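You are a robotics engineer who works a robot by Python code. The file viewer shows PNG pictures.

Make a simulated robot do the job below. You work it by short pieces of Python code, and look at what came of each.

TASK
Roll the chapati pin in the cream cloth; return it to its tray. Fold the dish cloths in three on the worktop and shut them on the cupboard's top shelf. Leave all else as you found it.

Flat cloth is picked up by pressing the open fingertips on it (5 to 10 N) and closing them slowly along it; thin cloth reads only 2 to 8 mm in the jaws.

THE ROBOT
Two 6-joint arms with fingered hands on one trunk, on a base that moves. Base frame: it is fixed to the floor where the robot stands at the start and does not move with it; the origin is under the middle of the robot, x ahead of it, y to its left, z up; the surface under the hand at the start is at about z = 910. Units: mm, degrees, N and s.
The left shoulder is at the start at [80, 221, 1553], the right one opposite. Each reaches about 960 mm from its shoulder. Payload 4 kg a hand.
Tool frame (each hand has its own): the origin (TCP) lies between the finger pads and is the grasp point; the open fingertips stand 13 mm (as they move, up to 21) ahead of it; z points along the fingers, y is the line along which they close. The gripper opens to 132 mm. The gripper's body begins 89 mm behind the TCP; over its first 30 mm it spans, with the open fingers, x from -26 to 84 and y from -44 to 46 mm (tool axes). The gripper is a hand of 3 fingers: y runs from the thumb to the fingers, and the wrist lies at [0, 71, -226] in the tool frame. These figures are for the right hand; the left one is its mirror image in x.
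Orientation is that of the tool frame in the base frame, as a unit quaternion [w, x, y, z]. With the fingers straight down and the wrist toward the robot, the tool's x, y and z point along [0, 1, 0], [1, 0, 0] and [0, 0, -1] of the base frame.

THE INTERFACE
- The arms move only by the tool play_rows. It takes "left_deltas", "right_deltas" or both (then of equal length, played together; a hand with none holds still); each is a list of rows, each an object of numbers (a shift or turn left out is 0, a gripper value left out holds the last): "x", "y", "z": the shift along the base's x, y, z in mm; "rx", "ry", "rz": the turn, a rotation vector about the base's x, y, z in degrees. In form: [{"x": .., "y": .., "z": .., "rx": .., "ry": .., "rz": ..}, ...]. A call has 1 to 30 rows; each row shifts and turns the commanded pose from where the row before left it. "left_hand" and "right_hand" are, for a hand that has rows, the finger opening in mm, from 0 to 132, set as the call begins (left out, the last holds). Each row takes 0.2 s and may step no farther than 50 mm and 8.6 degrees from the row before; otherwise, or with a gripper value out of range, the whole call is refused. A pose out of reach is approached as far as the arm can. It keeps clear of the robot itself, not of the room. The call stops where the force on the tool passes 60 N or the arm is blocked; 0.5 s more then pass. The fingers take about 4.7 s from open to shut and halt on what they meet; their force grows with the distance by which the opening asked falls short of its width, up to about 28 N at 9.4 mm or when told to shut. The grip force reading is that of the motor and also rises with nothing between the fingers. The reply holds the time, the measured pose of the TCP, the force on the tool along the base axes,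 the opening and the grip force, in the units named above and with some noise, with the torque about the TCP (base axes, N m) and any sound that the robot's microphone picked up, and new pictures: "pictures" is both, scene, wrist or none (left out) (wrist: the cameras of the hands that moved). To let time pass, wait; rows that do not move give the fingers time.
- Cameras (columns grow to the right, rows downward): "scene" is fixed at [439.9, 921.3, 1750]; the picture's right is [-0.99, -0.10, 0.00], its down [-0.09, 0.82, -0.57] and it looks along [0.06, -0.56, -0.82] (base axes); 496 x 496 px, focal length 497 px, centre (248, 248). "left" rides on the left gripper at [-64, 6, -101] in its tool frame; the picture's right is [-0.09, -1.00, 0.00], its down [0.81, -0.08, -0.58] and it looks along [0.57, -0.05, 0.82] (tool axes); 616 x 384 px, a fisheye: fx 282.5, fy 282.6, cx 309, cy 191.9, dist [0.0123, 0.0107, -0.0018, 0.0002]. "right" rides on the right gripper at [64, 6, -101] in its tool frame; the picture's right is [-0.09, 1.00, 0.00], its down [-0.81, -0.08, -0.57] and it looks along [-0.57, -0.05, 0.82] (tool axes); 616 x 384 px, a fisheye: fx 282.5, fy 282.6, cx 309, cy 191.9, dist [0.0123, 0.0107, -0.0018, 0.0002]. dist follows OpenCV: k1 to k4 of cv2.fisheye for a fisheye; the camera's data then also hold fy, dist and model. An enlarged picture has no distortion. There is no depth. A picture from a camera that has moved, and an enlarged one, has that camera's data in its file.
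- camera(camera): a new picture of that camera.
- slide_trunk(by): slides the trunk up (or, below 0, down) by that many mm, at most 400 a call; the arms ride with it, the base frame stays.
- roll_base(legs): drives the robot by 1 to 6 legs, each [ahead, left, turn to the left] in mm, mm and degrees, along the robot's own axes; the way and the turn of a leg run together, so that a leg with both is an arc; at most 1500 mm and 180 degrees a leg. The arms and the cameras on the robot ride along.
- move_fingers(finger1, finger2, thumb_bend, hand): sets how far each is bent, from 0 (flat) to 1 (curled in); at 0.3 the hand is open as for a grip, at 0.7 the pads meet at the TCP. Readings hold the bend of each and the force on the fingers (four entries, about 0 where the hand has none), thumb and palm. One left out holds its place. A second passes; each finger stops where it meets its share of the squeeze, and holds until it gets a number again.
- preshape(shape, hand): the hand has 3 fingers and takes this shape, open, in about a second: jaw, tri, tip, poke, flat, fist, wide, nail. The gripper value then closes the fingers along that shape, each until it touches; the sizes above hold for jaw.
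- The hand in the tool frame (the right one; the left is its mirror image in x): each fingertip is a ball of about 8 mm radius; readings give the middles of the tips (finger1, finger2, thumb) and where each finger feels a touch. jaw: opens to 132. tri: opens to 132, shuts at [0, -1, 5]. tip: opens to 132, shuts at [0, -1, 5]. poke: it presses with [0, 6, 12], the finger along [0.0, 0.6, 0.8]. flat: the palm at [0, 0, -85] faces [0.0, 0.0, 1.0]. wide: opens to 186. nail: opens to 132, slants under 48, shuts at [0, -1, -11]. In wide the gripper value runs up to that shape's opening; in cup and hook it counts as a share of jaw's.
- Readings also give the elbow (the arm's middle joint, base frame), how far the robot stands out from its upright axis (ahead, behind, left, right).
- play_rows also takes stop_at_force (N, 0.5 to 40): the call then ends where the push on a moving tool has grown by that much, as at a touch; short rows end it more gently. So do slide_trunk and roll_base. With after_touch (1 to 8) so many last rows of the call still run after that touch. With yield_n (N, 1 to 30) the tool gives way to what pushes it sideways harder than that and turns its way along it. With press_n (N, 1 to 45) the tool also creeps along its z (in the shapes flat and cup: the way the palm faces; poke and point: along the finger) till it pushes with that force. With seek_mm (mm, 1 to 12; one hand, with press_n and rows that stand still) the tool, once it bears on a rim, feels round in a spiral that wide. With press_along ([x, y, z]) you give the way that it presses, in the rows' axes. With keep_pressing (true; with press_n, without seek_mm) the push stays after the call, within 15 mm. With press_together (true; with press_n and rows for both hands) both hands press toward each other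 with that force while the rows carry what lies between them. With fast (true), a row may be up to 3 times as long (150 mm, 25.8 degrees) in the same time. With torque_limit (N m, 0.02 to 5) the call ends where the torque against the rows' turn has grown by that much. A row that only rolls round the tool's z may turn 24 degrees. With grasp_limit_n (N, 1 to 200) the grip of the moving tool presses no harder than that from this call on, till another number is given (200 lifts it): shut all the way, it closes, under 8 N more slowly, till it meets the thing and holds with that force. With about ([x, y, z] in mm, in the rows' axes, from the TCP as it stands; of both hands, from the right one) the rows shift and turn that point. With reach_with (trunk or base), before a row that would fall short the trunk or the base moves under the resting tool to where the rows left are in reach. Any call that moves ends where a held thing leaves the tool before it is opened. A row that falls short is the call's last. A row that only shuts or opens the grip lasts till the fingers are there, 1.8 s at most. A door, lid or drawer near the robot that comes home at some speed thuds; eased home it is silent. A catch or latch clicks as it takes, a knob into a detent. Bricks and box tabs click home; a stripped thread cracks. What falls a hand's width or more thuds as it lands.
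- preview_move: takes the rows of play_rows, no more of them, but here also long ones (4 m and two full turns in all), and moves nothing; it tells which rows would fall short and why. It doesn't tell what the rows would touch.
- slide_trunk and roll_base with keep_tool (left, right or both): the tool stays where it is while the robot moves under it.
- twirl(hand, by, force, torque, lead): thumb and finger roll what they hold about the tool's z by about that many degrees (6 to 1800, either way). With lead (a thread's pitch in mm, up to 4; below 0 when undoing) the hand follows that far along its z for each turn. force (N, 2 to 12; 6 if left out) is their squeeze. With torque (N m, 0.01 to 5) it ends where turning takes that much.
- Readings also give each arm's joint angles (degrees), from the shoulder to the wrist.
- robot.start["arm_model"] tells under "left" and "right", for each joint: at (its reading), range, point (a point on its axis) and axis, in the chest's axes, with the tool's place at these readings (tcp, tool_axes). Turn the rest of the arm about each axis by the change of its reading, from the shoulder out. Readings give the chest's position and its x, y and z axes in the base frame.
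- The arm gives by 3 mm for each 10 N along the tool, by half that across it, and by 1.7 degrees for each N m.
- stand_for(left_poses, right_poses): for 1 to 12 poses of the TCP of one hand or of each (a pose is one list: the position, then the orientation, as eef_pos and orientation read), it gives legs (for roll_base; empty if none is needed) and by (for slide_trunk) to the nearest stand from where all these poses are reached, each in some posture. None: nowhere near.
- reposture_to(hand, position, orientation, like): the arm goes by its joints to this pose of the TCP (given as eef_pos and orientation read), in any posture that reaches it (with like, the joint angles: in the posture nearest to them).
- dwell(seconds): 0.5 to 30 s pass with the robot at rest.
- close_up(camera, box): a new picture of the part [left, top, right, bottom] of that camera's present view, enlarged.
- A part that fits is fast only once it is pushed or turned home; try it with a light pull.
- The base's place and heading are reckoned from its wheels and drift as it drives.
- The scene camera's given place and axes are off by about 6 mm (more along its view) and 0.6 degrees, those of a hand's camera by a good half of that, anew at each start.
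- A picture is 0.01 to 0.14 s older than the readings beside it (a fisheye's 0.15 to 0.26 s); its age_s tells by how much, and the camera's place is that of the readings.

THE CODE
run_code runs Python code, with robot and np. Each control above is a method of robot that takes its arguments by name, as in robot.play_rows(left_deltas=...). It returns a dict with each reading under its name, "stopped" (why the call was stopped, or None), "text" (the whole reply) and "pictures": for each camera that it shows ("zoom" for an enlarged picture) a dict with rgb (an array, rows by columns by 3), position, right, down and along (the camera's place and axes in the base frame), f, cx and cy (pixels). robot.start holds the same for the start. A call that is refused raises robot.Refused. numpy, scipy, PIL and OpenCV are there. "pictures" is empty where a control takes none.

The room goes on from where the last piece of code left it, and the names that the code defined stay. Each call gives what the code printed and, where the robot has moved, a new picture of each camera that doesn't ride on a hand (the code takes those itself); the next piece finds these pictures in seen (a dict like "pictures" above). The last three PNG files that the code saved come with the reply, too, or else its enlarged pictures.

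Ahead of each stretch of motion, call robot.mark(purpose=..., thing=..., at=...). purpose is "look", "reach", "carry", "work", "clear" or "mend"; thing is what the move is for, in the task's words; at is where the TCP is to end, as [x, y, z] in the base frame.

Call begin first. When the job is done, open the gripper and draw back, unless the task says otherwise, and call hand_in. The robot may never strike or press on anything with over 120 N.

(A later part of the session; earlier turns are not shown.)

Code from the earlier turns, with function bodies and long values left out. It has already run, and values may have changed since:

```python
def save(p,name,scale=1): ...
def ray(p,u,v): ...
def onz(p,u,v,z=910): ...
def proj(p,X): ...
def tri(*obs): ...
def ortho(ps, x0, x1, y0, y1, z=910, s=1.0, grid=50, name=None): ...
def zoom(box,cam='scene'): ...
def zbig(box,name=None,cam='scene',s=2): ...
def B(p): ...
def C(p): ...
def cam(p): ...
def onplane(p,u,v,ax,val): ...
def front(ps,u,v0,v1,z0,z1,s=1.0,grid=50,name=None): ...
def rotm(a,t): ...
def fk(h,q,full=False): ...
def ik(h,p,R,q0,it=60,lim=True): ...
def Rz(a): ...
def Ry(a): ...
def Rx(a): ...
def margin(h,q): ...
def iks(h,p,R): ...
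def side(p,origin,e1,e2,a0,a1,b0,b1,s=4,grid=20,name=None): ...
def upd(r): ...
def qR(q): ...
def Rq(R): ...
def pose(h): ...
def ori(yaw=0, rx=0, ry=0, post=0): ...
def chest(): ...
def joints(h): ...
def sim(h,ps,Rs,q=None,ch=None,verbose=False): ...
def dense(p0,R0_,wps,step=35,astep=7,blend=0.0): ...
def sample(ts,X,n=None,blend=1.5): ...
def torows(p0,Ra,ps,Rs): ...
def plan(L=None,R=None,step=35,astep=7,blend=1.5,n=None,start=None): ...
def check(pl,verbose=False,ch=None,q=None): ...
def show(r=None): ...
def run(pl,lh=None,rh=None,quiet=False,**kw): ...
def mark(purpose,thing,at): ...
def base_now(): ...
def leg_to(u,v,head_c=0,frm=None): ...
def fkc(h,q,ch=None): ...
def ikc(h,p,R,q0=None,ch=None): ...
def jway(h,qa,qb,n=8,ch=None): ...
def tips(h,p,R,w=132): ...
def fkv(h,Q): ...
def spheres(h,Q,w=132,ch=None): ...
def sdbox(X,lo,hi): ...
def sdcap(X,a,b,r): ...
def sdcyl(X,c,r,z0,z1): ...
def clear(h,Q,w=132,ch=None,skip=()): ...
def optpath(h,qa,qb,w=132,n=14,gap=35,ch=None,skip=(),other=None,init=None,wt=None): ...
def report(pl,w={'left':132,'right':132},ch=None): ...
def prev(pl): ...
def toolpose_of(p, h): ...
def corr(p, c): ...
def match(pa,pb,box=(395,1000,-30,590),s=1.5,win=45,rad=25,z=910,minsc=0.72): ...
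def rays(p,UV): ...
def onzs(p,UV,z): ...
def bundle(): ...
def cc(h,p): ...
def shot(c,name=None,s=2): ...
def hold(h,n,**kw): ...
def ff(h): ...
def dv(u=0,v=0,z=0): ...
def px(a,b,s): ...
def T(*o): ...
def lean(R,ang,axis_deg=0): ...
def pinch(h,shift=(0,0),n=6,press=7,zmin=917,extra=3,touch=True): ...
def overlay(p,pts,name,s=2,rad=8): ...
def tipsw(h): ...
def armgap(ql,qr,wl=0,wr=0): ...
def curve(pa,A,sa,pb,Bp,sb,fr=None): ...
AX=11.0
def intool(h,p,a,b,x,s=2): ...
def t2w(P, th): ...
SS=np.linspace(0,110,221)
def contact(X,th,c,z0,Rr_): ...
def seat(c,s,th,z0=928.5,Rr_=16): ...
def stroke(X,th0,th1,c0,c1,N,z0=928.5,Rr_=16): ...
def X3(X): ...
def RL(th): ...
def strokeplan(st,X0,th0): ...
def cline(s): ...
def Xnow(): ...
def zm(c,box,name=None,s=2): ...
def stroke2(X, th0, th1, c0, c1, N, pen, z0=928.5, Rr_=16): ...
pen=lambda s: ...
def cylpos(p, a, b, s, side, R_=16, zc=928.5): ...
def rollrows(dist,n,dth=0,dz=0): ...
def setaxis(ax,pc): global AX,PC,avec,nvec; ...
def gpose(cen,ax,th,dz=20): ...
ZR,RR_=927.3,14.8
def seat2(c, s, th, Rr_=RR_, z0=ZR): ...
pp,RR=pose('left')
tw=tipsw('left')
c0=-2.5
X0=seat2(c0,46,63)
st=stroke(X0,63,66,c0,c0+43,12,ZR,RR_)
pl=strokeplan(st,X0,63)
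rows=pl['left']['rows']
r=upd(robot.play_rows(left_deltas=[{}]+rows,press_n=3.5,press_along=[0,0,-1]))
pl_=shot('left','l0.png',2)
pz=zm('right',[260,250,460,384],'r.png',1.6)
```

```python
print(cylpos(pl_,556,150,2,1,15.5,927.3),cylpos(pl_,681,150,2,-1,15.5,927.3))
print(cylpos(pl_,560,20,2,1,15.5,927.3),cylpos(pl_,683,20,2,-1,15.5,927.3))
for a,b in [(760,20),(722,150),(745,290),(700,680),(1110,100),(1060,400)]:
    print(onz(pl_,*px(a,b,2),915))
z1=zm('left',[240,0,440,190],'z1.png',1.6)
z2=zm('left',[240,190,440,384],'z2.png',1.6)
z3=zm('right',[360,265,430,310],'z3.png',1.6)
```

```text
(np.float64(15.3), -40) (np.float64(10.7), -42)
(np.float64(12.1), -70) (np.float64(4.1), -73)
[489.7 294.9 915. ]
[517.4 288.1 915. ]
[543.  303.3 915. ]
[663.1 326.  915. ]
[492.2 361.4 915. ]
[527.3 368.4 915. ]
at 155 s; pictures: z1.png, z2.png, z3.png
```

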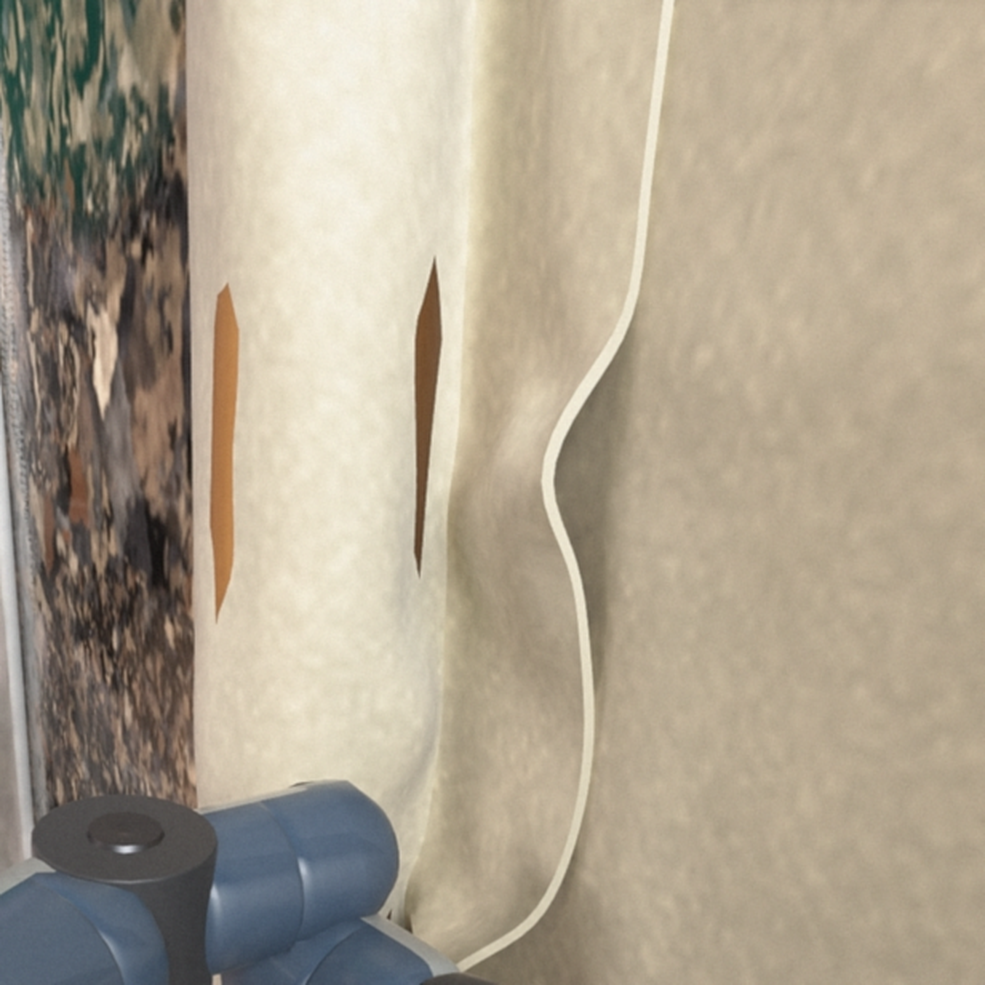

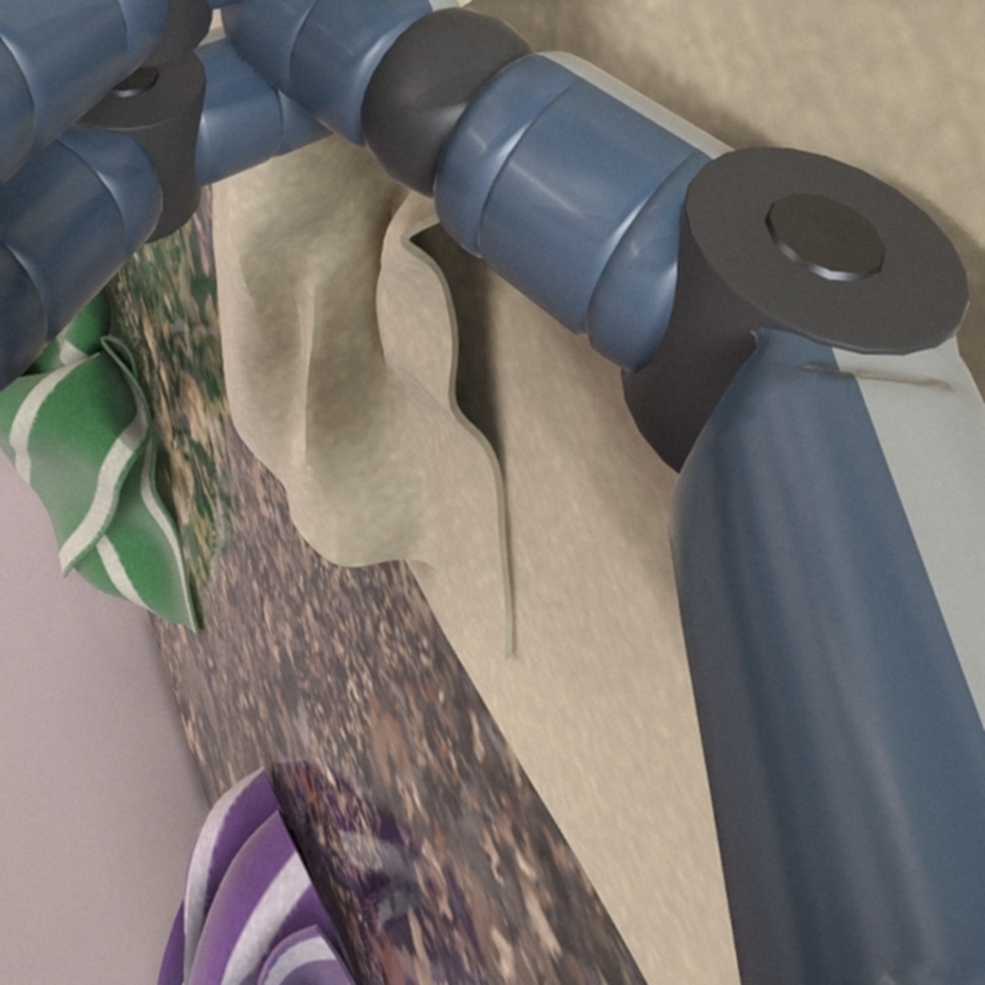

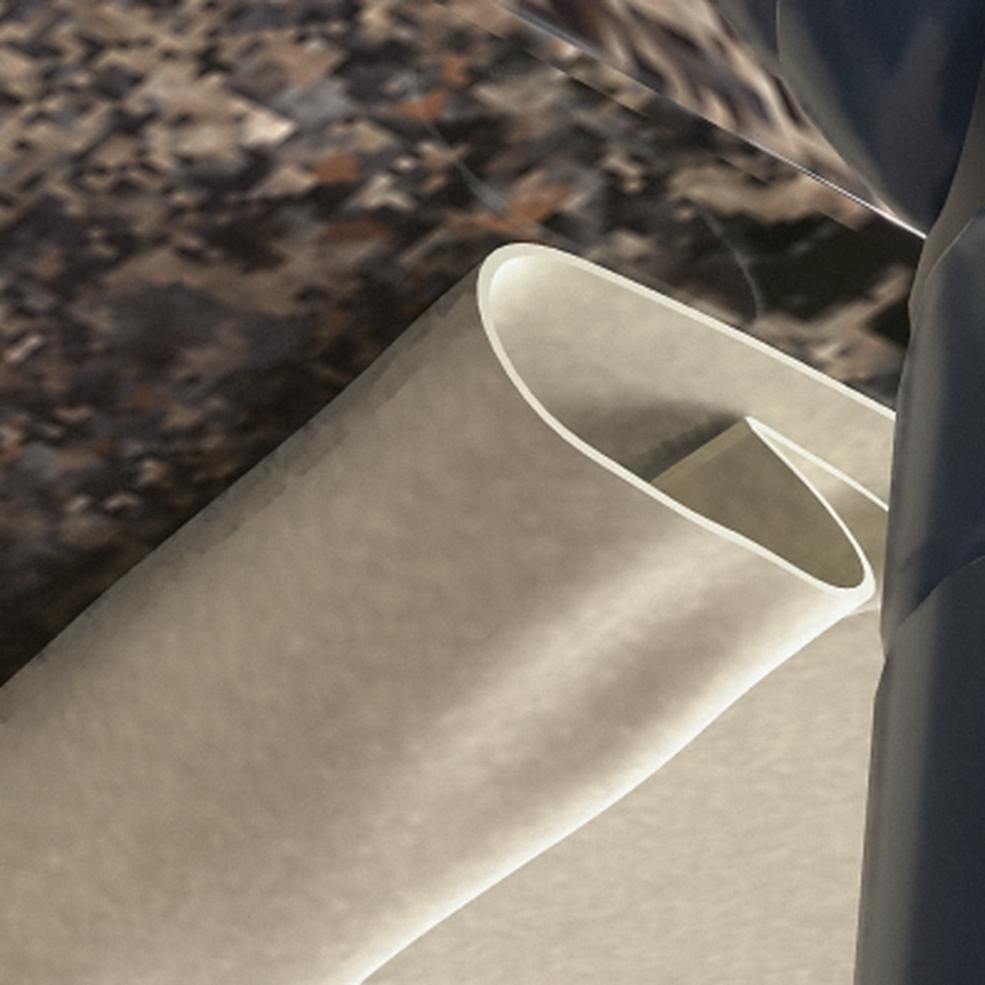

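```python
print(T((pl_,572,68,2),(pz,460,498,1.6)),T((pl_,566,203,2),(pz,388,549,1.6)))
print(onz(pz,*px(245,622,1.6),941),onz(pz,*px(425,520,1.6),941))
for a,b in [(560,255),(400,385),(250,505),(180,570)]:
    print('back edge',cylpos(pz,a,b,1.6,1,15.5,927.3))
for a,b in [(640,385),(520,475),(420,550),(330,605)]:
    print('top edge',cylpos(pz,a,b,1.6,-1,15.5,927.3))
def tp(tip,th,w,side):
    # TCP so that the back tips (side=+1) or the thumb (side=-1) stand at tip=(n,z)
    P=np.array([w/2+8,5.]) if side>0 else np.array([-(w/2+8.5),4.])
    return np.array(tip,float)-t2w(P,th)
c=12
pl=plan(L=[(X3(Xnow()+[0,22]),RL(62),14),(X3([c+6,975]),RL(20),25),(X3(tp([c-29,945],-24,48,1)),RL(-24),20),(X3(tp([c-29,922],-24,48,1)),RL(-24),12)],astep=8)
check(pl);report(pl,{'left':48,'right':34})
```

```text
(array([504.6, 256.4, 938.3]), array([1.3, 1.3])) (array([537.9, 257.5, 939. ]), array([1.9, 1.9]))
[604.3 251.3 941. ] [518.3 253.7 941. ]
back edge (np.float64(-17.0), -132)
back edge (np.float64(-8.9), -61)
back edge (np.float64(-0.0), 23)
back edge (np.float64(9.1), 76)
top edge (np.float64(-10.4), -128)
top edge (np.float64(-2.0), -78)
top edge (np.float64(6.4), -29)
top edge (np.float64(9.3), 16)
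left rows 16 maxerr 4.2 margin [ 72.  70.  52. 107.   0.  66.] qend [ -35.   19.   61.  -56. -114.  -65.] dq 8 minelbow z 1183 minwrist z 1103
left {'counter': -6, 'wall': 376, 'wok': 38, 'wokh': 254, 'wokl': 167, 'hob': 138, 'tray': 38}
arm-arm 36 (np.int64(13), np.int64(11), np.int64(8))
at 155 s; pictures: none, as the robot has not moved
```

```python
from scipy.optimize import least_squares
def cylfit(obs,x0=[6,925,15,3]):
    rs=[ray(p,*px(a,b,s)) for p,a,b,s in obs]
    def res(x):
        ax=np.radians(x[3]);A=np.array([np.cos(ax),np.sin(ax),0]);c=np.array([562,250+x[0],x[1]]);out=[]
        for o,d in rs:
            m=np.cross(d,A);m/=np.linalg.norm(m);out.append(abs((c-o)@m)-x[2])
        return np.array(out)
    r=least_squares(res,x0);return r.x,r.fun
obs=[(pl_,556,150,2),(pl_,681,150,2),(pl_,560,20,2),(pl_,683,20,2),(pl_,553,280,2),(pl_,672,260,2),(pl_,558,450,2),(pl_,565,530,2)]+[(pz,a,b,1.6) for a,b in [(400,385),(320,448),(250,505),(520,475),(420,550),(330,605)]]
print(cylfit(obs))
o=ortho([pl_],420,720,200,400,z=925,s=3,grid=20,name='o1.png')
o=ortho([pz],400,720,180,380,z=925,s=3,grid=20,name='o2.png')
```

```text
(array([  8.3, 922.7,  17.1,   6.2]), array([-1.3, -1.3, -1.6, -2.5, -0.5, -1.8, -1.1, -2.7,  0.6,  2. ,  2.8,  2.6,  3.4,  1.3]))
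at 155 s; pictures: o1.png, o2.png
```

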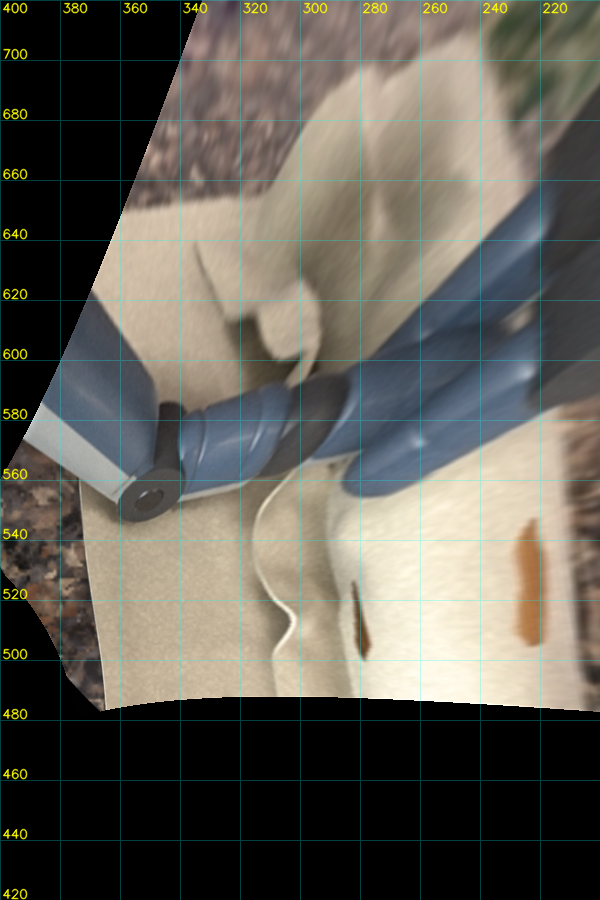

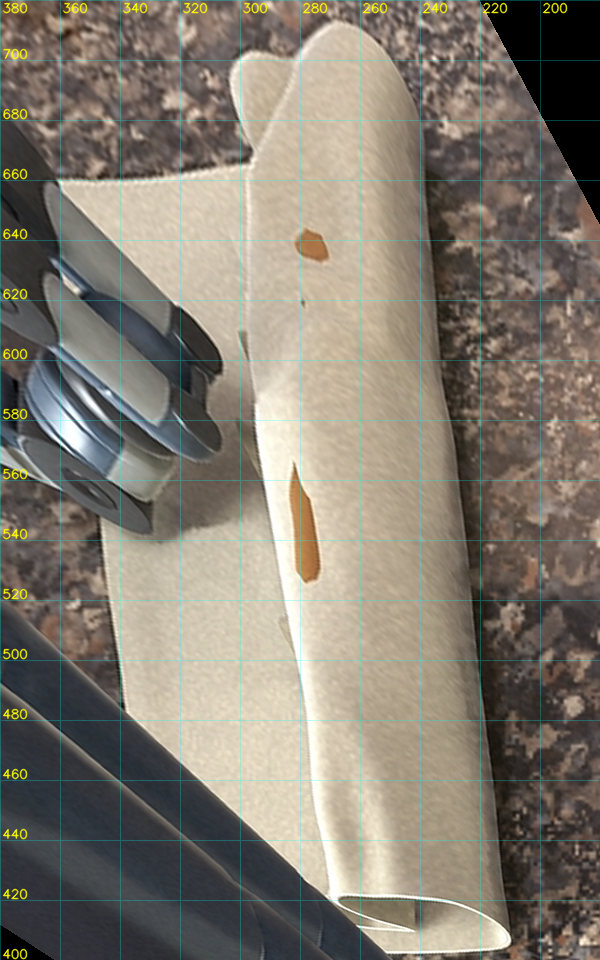

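```python
setaxis(5,[560,259,926]);ZR=926
for th in(-24,-20,-16):
  for c in (0,40,80):
    pl=plan(L=[(X3([c+6,975]),RL(20),25),(X3(tp([c-29,922],th,48,1)),RL(th),12)],astep=8)
    print(th,c,end=' ');check(pl)
```

```text
-24 0 left rows 13 maxerr 16.7 margin [ 73.  69.  52. 112.   0.  68.] qend [ -34.   22.   57.  -52. -115.  -60.] dq 9 minelbow z 1182 minwrist z 1106
-24 40 left rows 13 maxerr 8.4 margin [ 76.  69.  50. 109.   0.  67.] qend [ -31.   17.   64.  -55. -115.  -64.] dq 8 minelbow z 1181 minwrist z 1106
-24 80 left rows 13 maxerr 0.0 margin [ 80.  68.  49. 107.   1.  67.] qend [ -27.   13.   69.  -57. -114.  -68.] dq 8 minelbow z 1181 minwrist z 1106
-20 0 left rows 13 maxerr 9.8 margin [ 74.  69.  52. 114.   0.  68.] qend [ -33.   20.   62.  -50. -115.  -61.] dq 8 minelbow z 1182 minwrist z 1105
-20 40 left rows 13 maxerr 0.7 margin [ 78.  69.  50. 112.   0.  67.] qend [ -29.   15.   68.  -52. -115.  -65.] dq 8 minelbow z 1181 minwrist z 1105
-20 80 left rows 13 maxerr 0.0 margin [ 82.  68.  49. 110.   2.  67.] qend [ -25.   12.   73.  -54. -113.  -69.] dq 8 minelbow z 1181 minwrist z 1105
-16 0 left rows 12 maxerr 2.2 margin [ 75.  69.  52. 117.   0.  68.] qend [ -32.   18.   66.  -47. -115.  -62.] dq 8 minelbow z 1182 minwrist z 1106
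-16 40 left rows 12 maxerr 0.0 margin [ 79.  69.  50. 114.   1.  67.] qend [ -28.   14.   72.  -50. -114.  -66.] dq 8 minelbow z 1181 minwrist z 1106
-16 80 left rows 12 maxerr 0.0 margin [ 84.  68.  49. 113.   4.  67.] qend [ -23.   10.   76.  -51. -111.  -70.] dq 8 minelbow z 1181 minwrist z 1106
at 155 s; pictures: none, as the robot has not moved
```

```python
cp,cR=chest()
for dz in(0,-60,-120,60):
  for ry in (0,-5,-9):
    Rk=lambda th: lean(ori(-90+AX,0,ry),th,AX)
    pl=plan(L=[(X3([6,975]),Rk(20),25),(X3(tp([-29,922],-22,48,1)),Rk(-22),12)],astep=8)
    s=sim('left',pl['left']['ps'],pl['left']['Rs'],ch=(cp+[0,0,dz],cR))
    print(dz,ry,round(s['err'][-1],1),np.round(s['q'][-1]),np.round(s['elbow'][-1]))
```

```text
0 0 13.4 [ -34.   21.   59.  -51. -115.  -60.] [ 298.  291. 1217.]
0 -5 5.3 [ -35.   18.   64.  -53. -115.  -58.] [ 280.  298. 1208.]
0 -9 0.0 [ -36.   15.   67.  -54. -115.  -57.] [ 267.  305. 1202.]
-60 0 49.3 [ -34.   19.   73.  -56. -115.  -71.] [ 288.  297. 1151.]
-60 -5 38.5 [ -35.   16.   77.  -58. -115.  -69.] [ 272.  304. 1144.]
-60 -9 29.3 [ -36.   14.   80.  -59. -115.  -67.] [ 260.  310. 1139.]
-120 0 77.5 [ -34.   19.   82.  -63. -115.  -82.] [ 289.  295. 1092.]
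-120 -5 65.3 [ -36.   17.   86.  -64. -115.  -79.] [ 274.  302. 1085.]
-120 -9 55.0 [ -37.   14.   89.  -65. -115.  -77.] [ 262.  308. 1080.]
60 0 0.0 [ -34.   27.   39.  -46. -108.  -49.] [ 326.  272. 1296.]
60 -5 0.0 [ -35.   23.   46.  -49. -108.  -47.] [ 304.  282. 1282.]
60 -9 0.0 [ -36.   20.   50.  -50. -107.  -46.] [ 288.  289. 1273.]
at 155 s; pictures: none, as the robot has not moved
```

```python
mark('reach','the rolled cream cloth with the chapati pin',X3([0,930]))
try:
    r=upd(robot.slide_trunk(by=45));show(r)
except robot.Refused as e: print('refused',e)
print(Xnow())
c=0
pl=plan(L=[(X3([c+12,978]),RL(22),25),(X3(tp([c-30,946],-20,50,1)),RL(-20),20),(X3(tp([c-30,926],-20,50,1)),RL(-20),12)],astep=8)
ok=check(pl);report(pl,{'left':50,'right':34})
```

```text
left [563.4 295.9 972.1] z [-0.03, -0.91, -0.41] y [-0.01, -0.41, 0.91] F [ 0.3 -0.1 -0.6] w 0.0 gf 27.7 q [  12.    8.   73.   25.  -88. -106.]
right [ 335.1   55.6 1023.2] z [0.0, -0.0, -1.0] y [-0.65, 0.76, -0.0] F [-0.3 -0.3 -0.8] w 34.3 gf 0.1 q [ -52.  -27.  125.  -40. -104.  -86.]
t 155.7 chest [  81.5  165.1 1587.8] {}
[ 36.5 972.1]
left rows 14 maxerr 0.1 margin [ 74.  69.  51. 115.   0.  68.] qend [ -33.   22.   53.  -48. -113.  -56.] dq 8 minelbow z 1216 minwrist z 1130
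left {'counter': 7, 'wall': 373, 'wok': 53, 'wokh': 272, 'wokl': 165, 'hob': 155, 'tray': 64}
arm-arm 32 (np.int64(13), np.int64(12), np.int64(8))
at 156 s; pictures: scene
```

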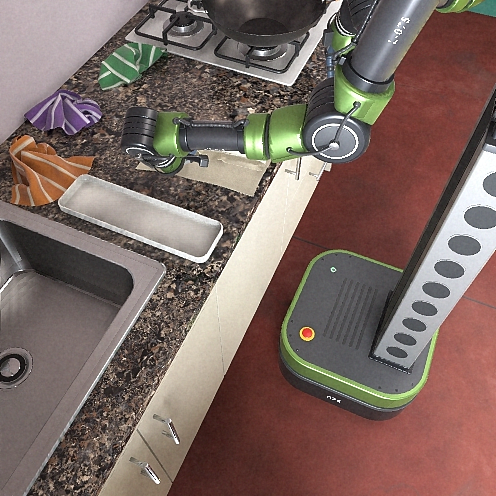

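```python
RT=lambda th: lean(ori(-90+AX,0,-3),th,AX)
pl=plan(L=[(X3([c+14,974]),RT(22),25),(X3(tp([c-30,946],-20,50,1)),RT(-20),20),(X3(tp([c-30,924],-20,50,1)),RT(-20),12)],astep=8)
ok=check(pl);report(pl,{'left':50,'right':34})
if ok:
    r=run(pl,lh=50,grasp_limit_n=10)
    print(tipsw('left'))
    pl_=shot('left','l0.png',2)
    pz=zm('right',[260,220,460,384],'r.png',1.6)
    p=zm('scene',[135,85,295,245],'z0.png',2)
```

```text
left rows 15 maxerr 0.0 margin [ 73.  68.  54. 114.   1.  67.] qend [ -34.   20.   56.  -49. -112.  -54.] dq 8 minelbow z 1215 minwrist z 1128
left {'counter': 4, 'wall': 378, 'wok': 53, 'wokh': 268, 'wokl': 174, 'hob': 154, 'tray': 63}
arm-arm 35 (np.int64(14), np.int64(12), np.int64(8))
left [560.8 257.2 940.1] z [0.02, 0.34, -0.94] y [0.08, -0.94, -0.34] F [2.3 3.4 2.6] w 50.0 gf 0.1 q [ -34.   20.   57.  -49. -112.  -54.]
right [ 335.4   54.8 1023.6] z [0.0, 0.0, -1.0] y [-0.64, 0.76, -0.0] F [ 0.1  0.1 -0.4] w 34.3 gf 0.0 q [ -52.  -27.  125.  -41. -104.  -86.]
t 159.2 chest [  82.1  163.9 1587.6] {}
[[551.  226.7 923.6]
 [575.6 228.6 925.2]
 [558.  290.2 948.1]]
at 159 s; pictures: scene, l0.png, r.png, z0.png
```

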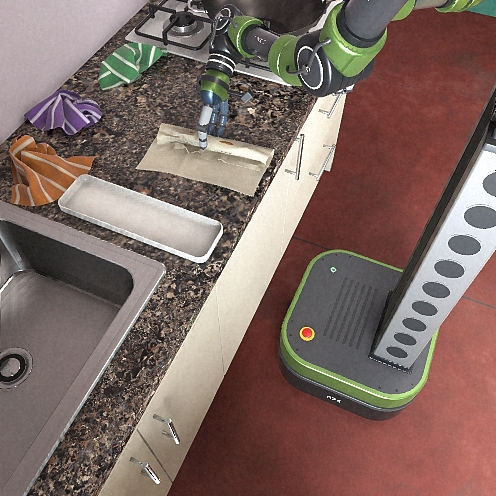

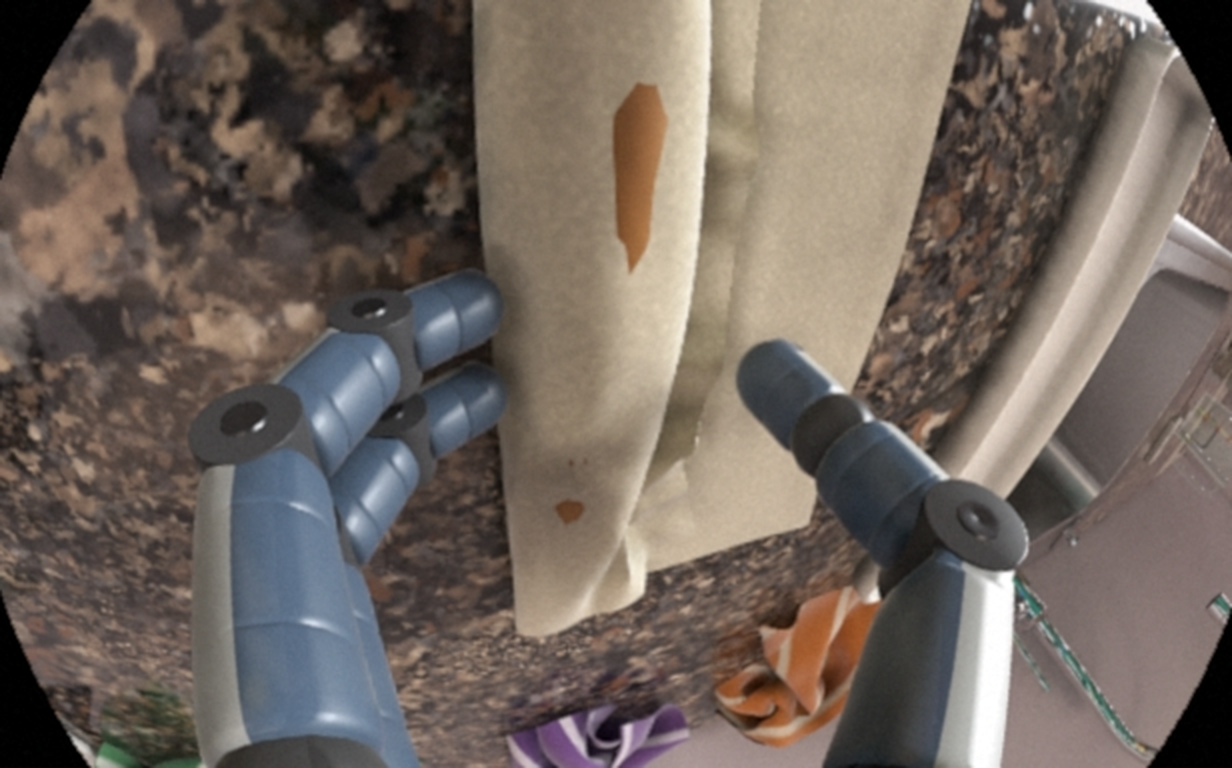

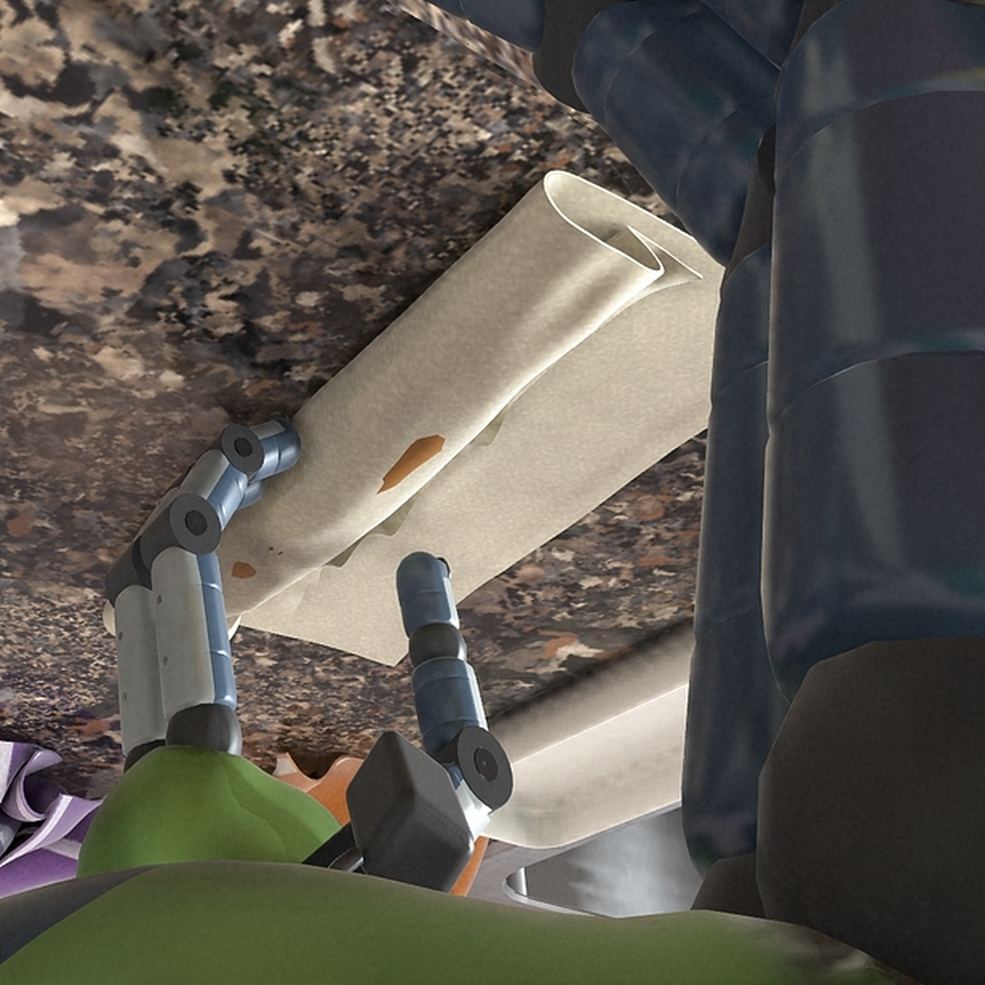

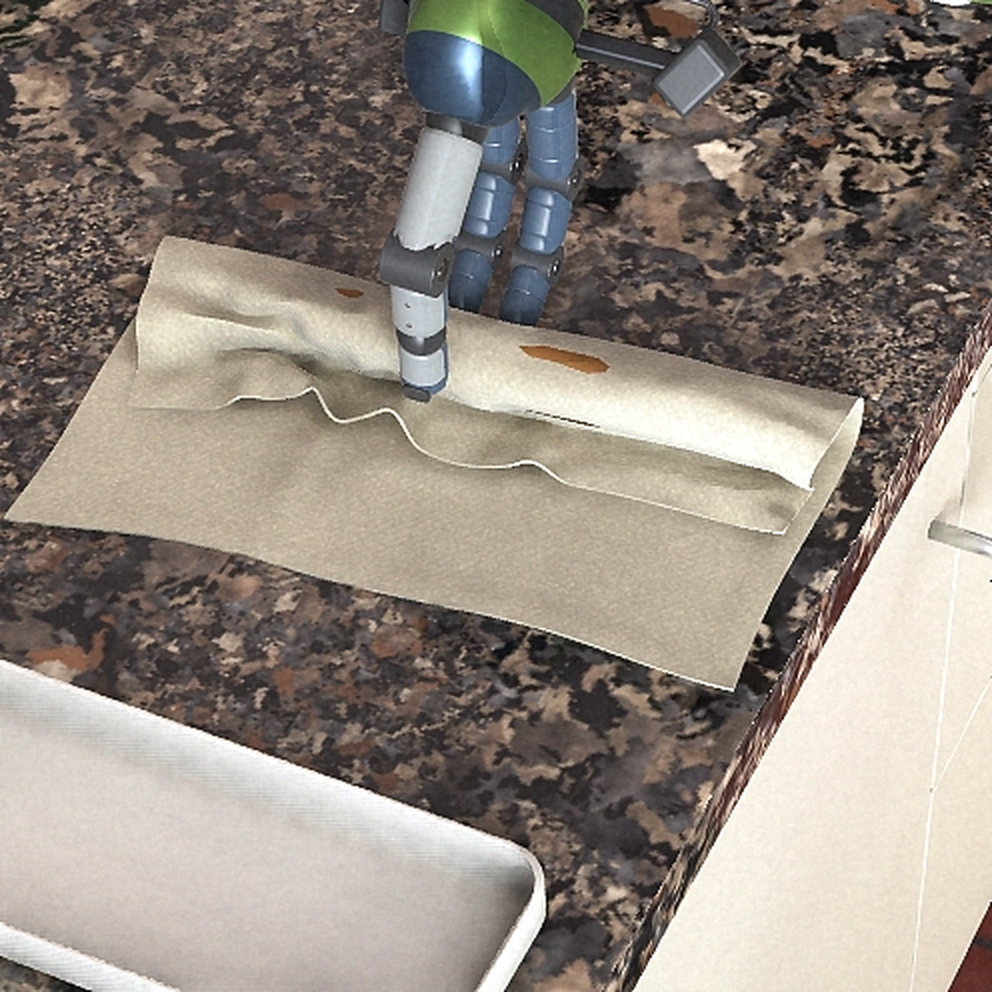

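```python
mark('work','roll the chapati pin in the cream cloth',X3([14,934]))
def Xof(tip,th,w): return X3(tp(tip,th,w,1))
seq=[(Xof([c-29.5,923.5],-20,46),RT(-20)),(Xof([c-27.5,922.3],-20,40),RT(-20)),(Xof([c-25,921.5],-20,34),RT(-20)),(Xof([c-22.5,921],-20,29),RT(-20)),(Xof([c-22,921],-20,28),RT(-20))]
def seqplan(seq,h='left',extra=0):
    ps=np.array([a[0] for a in seq]+[seq[-1][0]]*extra);Rs=np.array([a[1] for a in seq]+[seq[-1][1]]*extra)
    return {h:dict(ps=ps,Rs=Rs,rows=torows(*pose(h),ps,Rs))}
pl=seqplan(seq,extra=1);check(pl)
r=run(pl,lh=16,grasp_limit_n=10);ff('left');print(tipsw('left'))
pl_=shot('left','l0.png',2)
pz=zm('right',[260,220,460,384],'r.png',1.6)
```

```text
left rows 6 maxerr 0.2 margin [ 73.  86.  52. 115.   3. 118.] qend [ -34.   21.   54.  -48. -111.  -53.] dq 1 minelbow z 1249 minwrist z 1122
left [560.  254.9 936.4] z [0.02, 0.34, -0.94] y [0.08, -0.94, -0.34] F [1.8 4.1 9. ] w 25.2 gf 4.9 q [ -34.   20.   55.  -48. -112.  -53.]
right [ 335.2   54.9 1023.5] z [0.0, 0.0, -1.0] y [-0.64, 0.76, -0.0] F [-0.4  0.4 -0.1] w 34.3 gf 0.1 q [ -52.  -27.  125.  -41. -104.  -86.]
t 160.8 chest [  81.2  163.8 1587.6] {}
left ff [0.4, 0.1, 0.0, 0.1, 0.2, 0.0] tips [[-12.1, 18.9, 5.4], [11.7, 17.8, 5.8], [-0.2, -22.3, 3.9]] bend [0.64, 0.64, 0.62]
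[[549.7 238.2 924.4]
 [573.3 241.1 925.5]
 [558.  277.2 940.2]]
at 161 s; pictures: scene, l0.png, r.png
```

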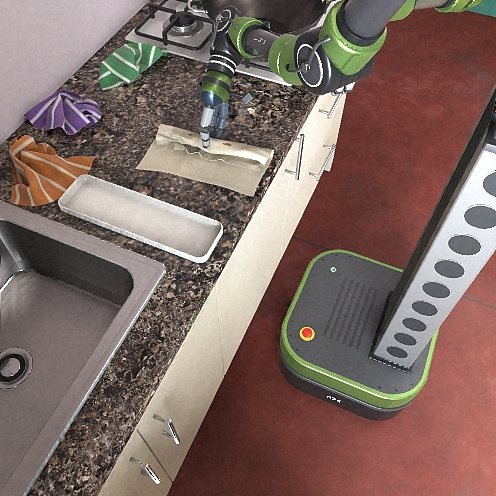

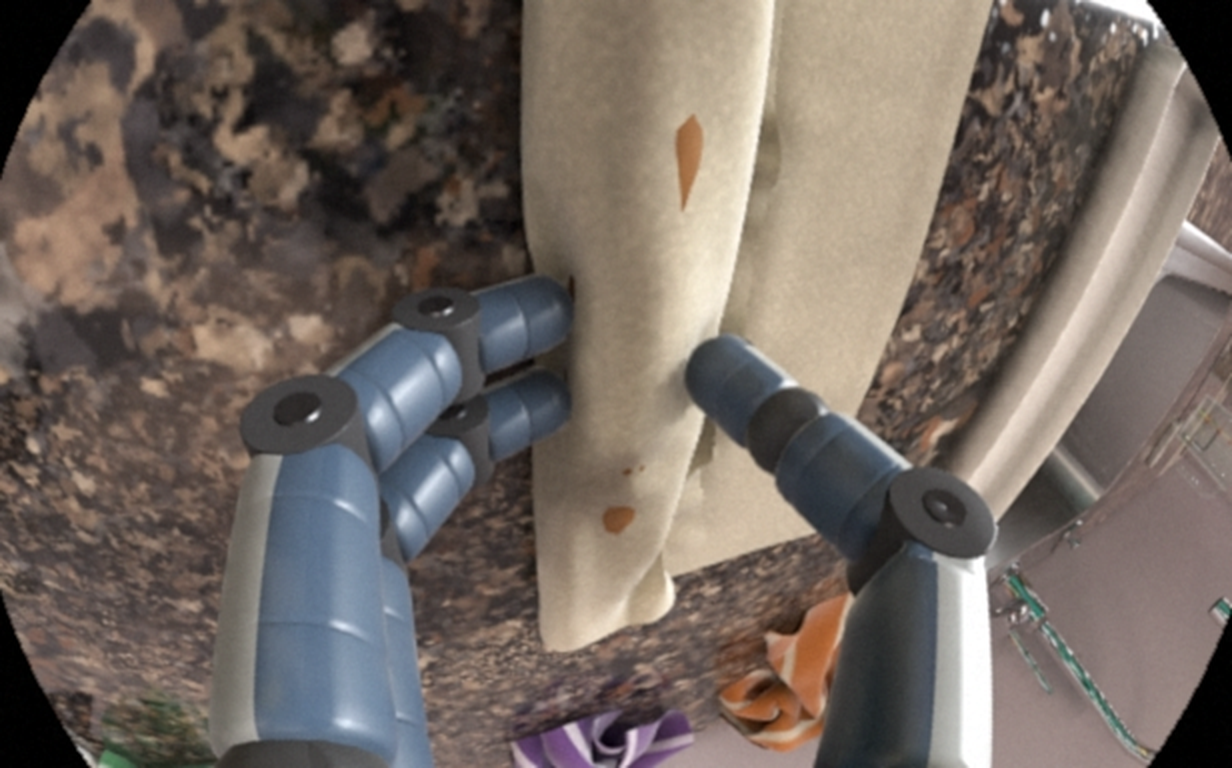

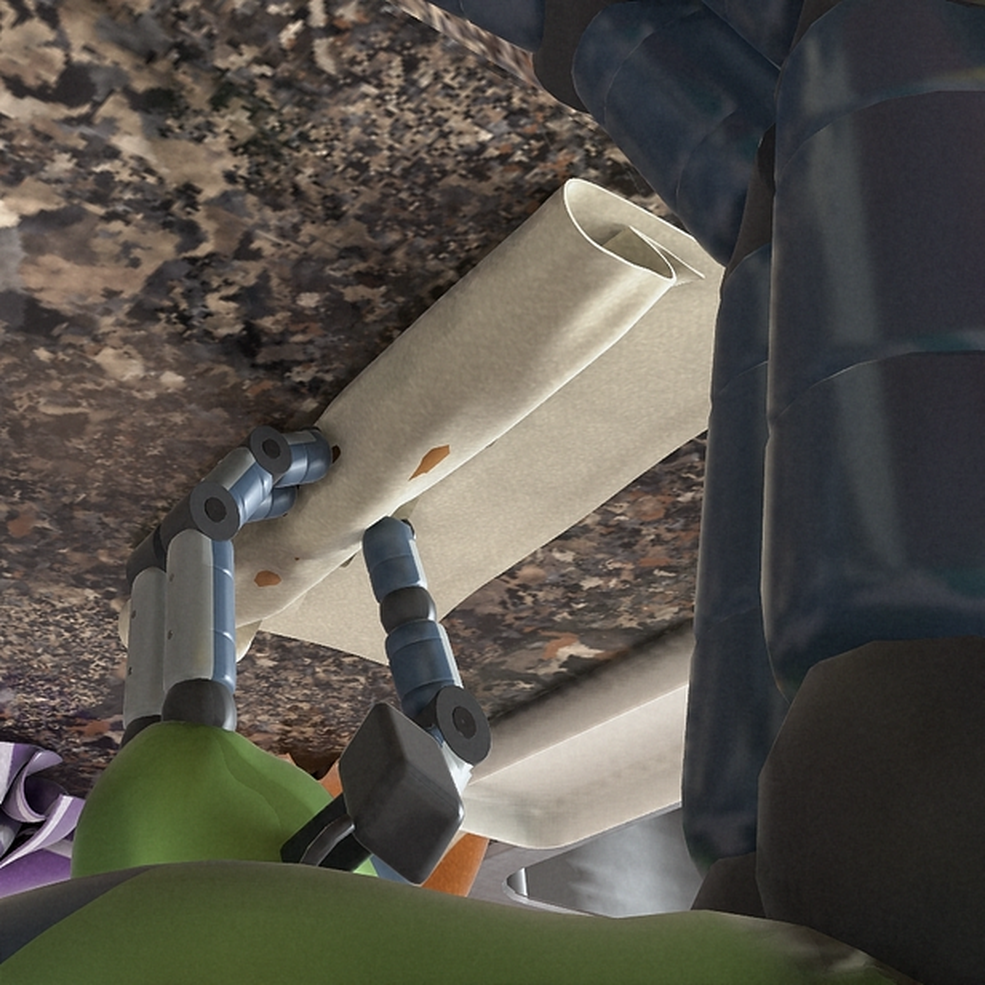

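```python
def rollseq(c0,z0,X0,th0,th1,dc,dzc,N,sink=0):
    # TCP X0 rides rigidly about the pin centre, which goes from (c0,z0) by (dc,dzc)
    out=[];r0=np.array(X0)-[c0,z0];w=np.array([0.5]+[1]*(N-2)+[0.5]);w=np.cumsum(w/w.sum())
    for a in w:
        th=th0+(th1-th0)*a;t=np.radians(th-th0)
        r_=np.array([np.cos(t)*r0[0]+np.sin(t)*r0[1],-np.sin(t)*r0[0]+np.cos(t)*r0[1]])
        X=np.array([c0+dc*a,z0+dzc*a])+r_+t2w(np.array([0,sink*min(1,2*a)]),th)
        out.append((X3(X),RT(th)))
    return out
Xs=Xnow();print(Xs)
seq=rollseq(1.5,926,Xs,-20,36,15,4,9,sink=2)
pl=seqplan(seq)
# the aim stands about 3 mm under the hand now: first row takes that up
pl['left']['rows'][0]['z']+=2.5
check(pl)
r=run(pl);ff('left');print(tipsw('left'),Xnow())
pl_=shot('left','l0.png',2)
pz=zm('right',[260,220,460,384],'r.png',1.6)
p=zm('scene',[135,85,295,245],'z0.png',2)
```

```text
[ -4.1 936.4]
left rows 9 maxerr 0.0 margin [ 74.  67.  57. 118.   5.  93.] qend [ -5.   1.  87.  -4. -86. -79.] dq 8 minelbow z 1214 minwrist z 1133
left [558.1 281.5 938.9] z [0.1, -0.59, -0.8] y [0.07, -0.8, 0.6] F [1.1 1.3 3.1] w 20.7 gf 4.6 q [ -5.   0.  88.  -4. -86. -78.]
right [ 335.4   55.5 1023.7] z [0.0, -0.0, -1.0] y [-0.64, 0.76, -0.0] F [ 0.3 -0.1 -0.7] w 34.3 gf 0.0 q [ -52.  -27.  125.  -41. -104.  -86.]
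t 163.2 chest [  81.5  164.7 1587.6] {}
left ff [0.5, 0.3, 0.0, 0.0, 0.5, 0.0] tips [[-11.5, 18.1, 5.2], [12.9, 16.8, 4.3], [-0.4, -16.9, 2.6]] bend [0.64, 0.65, 0.64]
[[548.6 262.5 945. ]
 [572.6 267.1 946. ]
 [556.8 293.4 926.7]] [ 22.5 938.9]
at 163 s; pictures: scene, l0.png, r.png, z0.png
```

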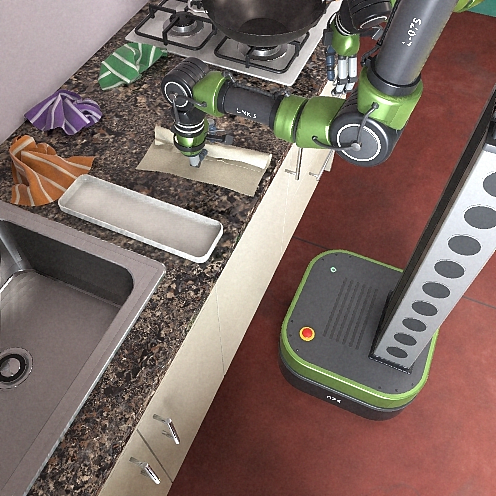

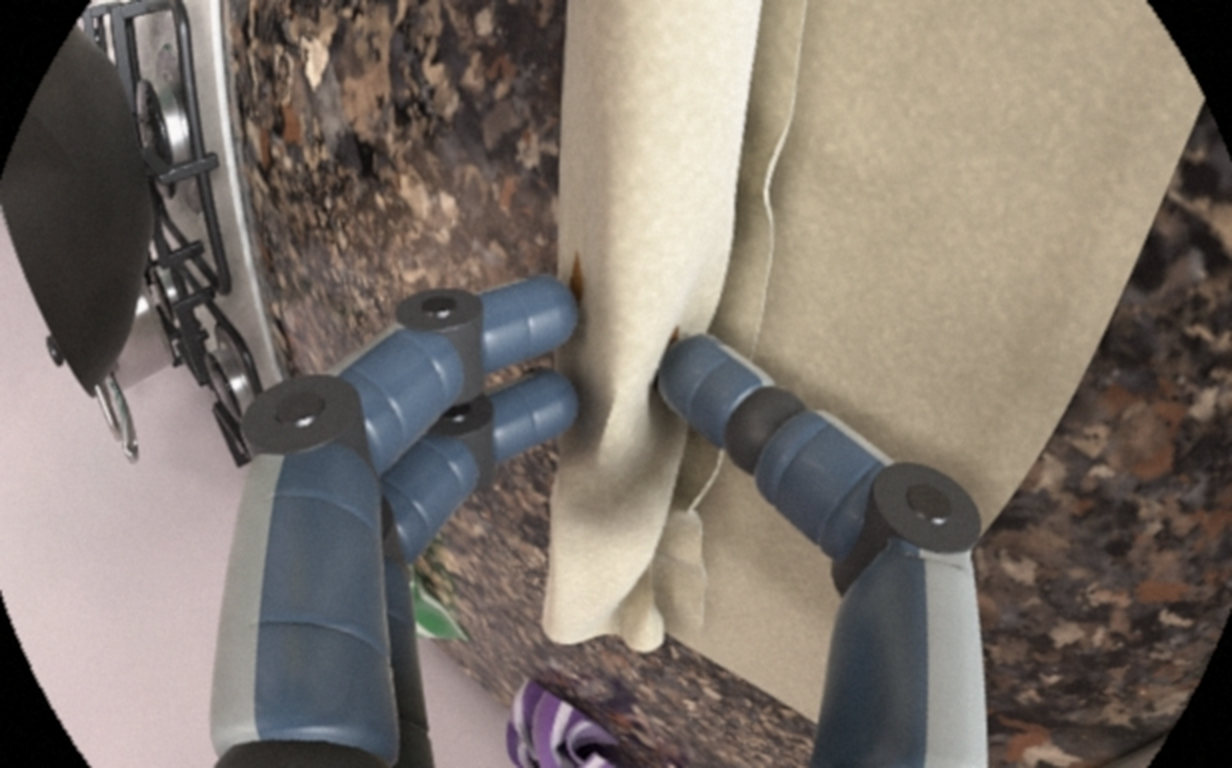

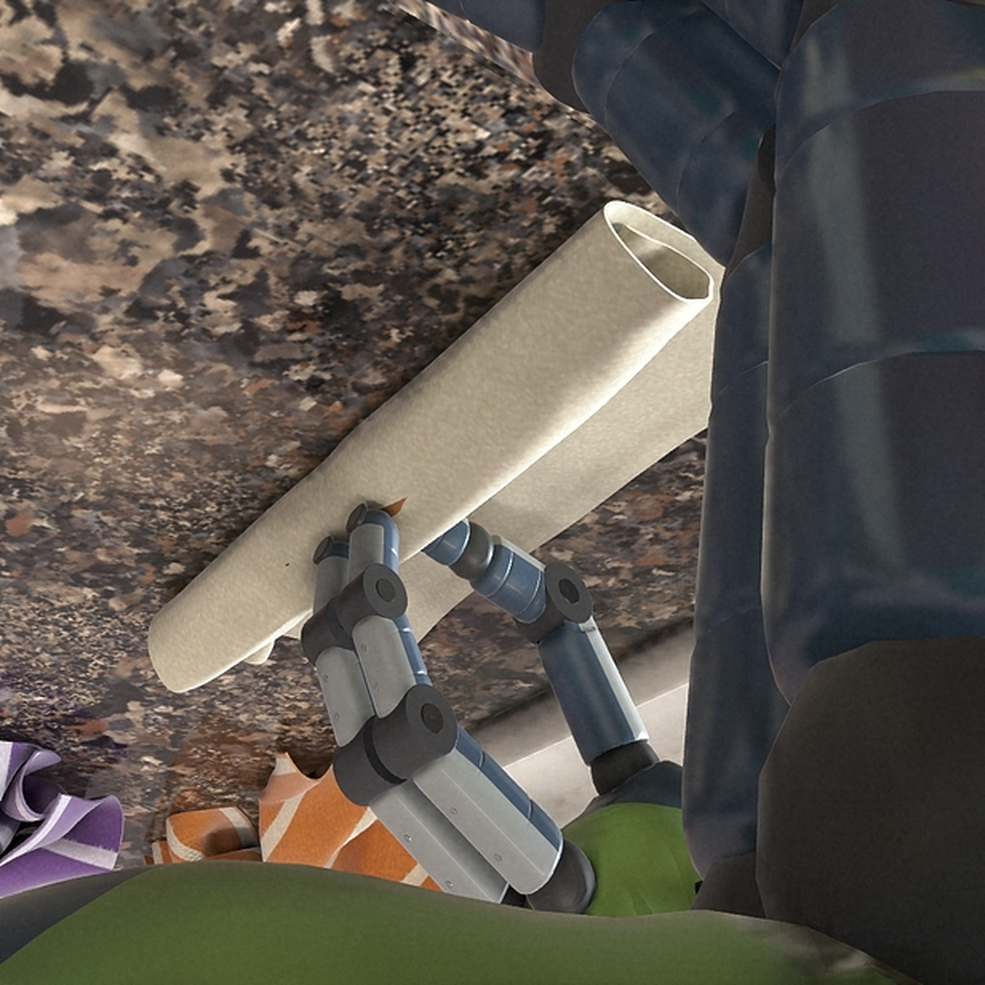

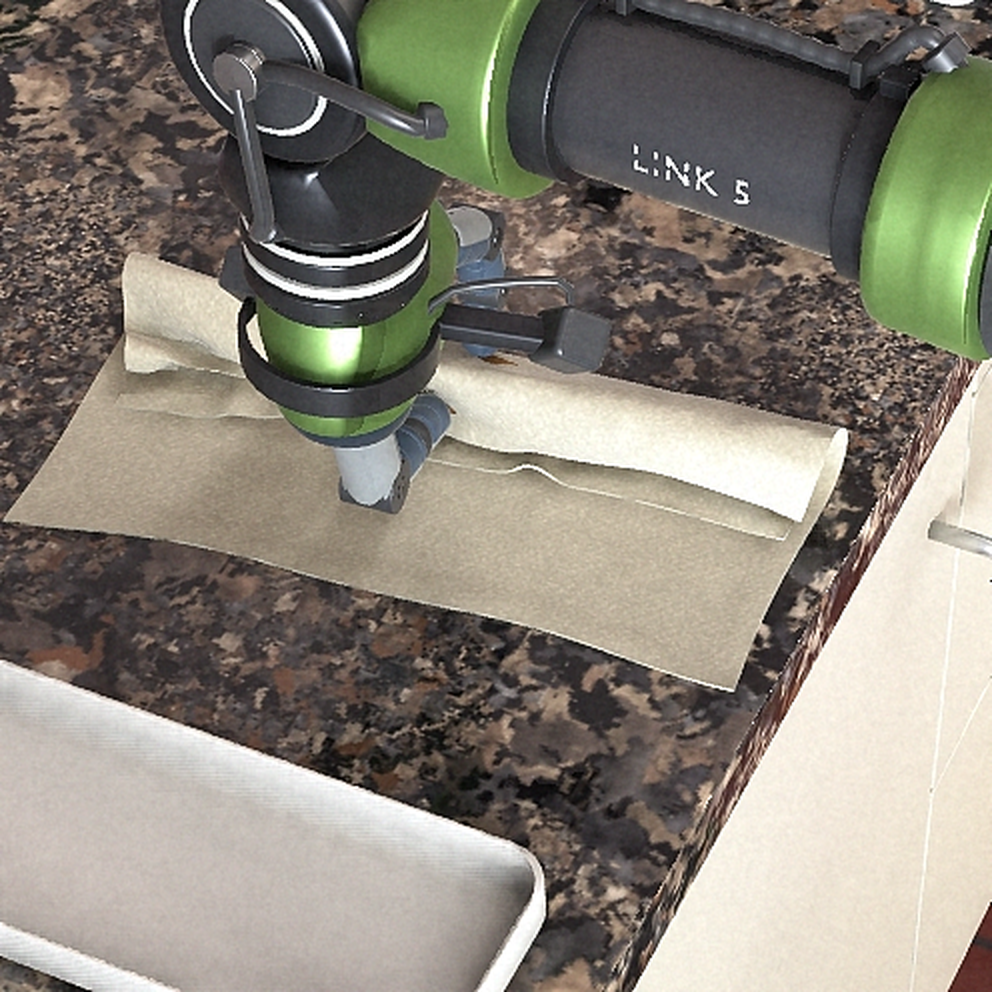

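```python
def tipstroke(c0,z0,phi0,phi1,th0,th1,N,Ptip,Rr=14.5,r=8):
    out=[];w=np.array([0.5]+[1]*(N-2)+[0.5]);w=np.cumsum(w/w.sum())
    for a in np.r_[0,w]:
        ph=phi0+(phi1-phi0)*a;th=th0+(th1-th0)*a
        psi=(ph-phi0)*(1+r/Rr)-(th-th0)*r/Rr;cc_=c0+np.radians(psi)*Rr
        tip=np.array([cc_,z0])+(Rr+r)*np.array([np.sin(np.radians(ph)),np.cos(np.radians(ph))])
        out.append((X3(tip-t2w(Ptip,th)),RT(th),cc_))
    return out
sq=tipstroke(13,925,-19,36,36,22,10,np.array([17,5.]))
ps=np.array([a[0] for a in sq[1:]]);Rs=np.array([a[1] for a in sq[1:]]);rows=torows(sq[0][0],sq[0][1],ps,Rs)
print(sq[0][0],pose('left')[0],sq[-1][0],sq[-1][2])
r=upd(robot.play_rows(left_deltas=rows,press_n=3,press_along=[0,0,-1]));show(r);ff('left');print(tipsw('left'),Xnow())
pl_=shot('left','l0.png',2)
pz=zm('right',[260,220,460,384],'r.png',1.6)
p=zm('scene',[135,85,295,245],'z0.png',2)
```

```text
[558.1 281.3 940.3] [558.1 281.5 938.9] [554.1 326.2 941.5] 36.55321825566348
left [554.5 325.5 943.1] z [0.09, -0.38, -0.92] y [0.08, -0.92, 0.38] F [ 1.  -0.1  6.4] w 16.8 gf 2.8 q [ -6.   0.  90. -18. -91. -78.]
right [ 335.3   55.2 1023.7] z [0.0, -0.0, -1.0] y [-0.64, 0.76, -0.0] F [-0.2  0.  -0.1] w 34.3 gf 0.2 q [ -52.  -27.  125.  -41. -104.  -86.]
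t 165.7 chest [  81.2  164.3 1587.6] {}
left ff [0.3, 0.2, 0.0, 0.0, 0.1, 0.1] tips [[-12.8, 16.8, 5.1], [11.8, 16.8, 4.9], [0.1, -15.1, 3.4]] bend [0.65, 0.65, 0.65]
[[543.5 306.7 944.2]
 [567.9 309.4 945.7]
 [553.7 338.1 934.2]] [ 66.7 943.1]
at 166 s; pictures: scene, l0.png, r.png, z0.png
```

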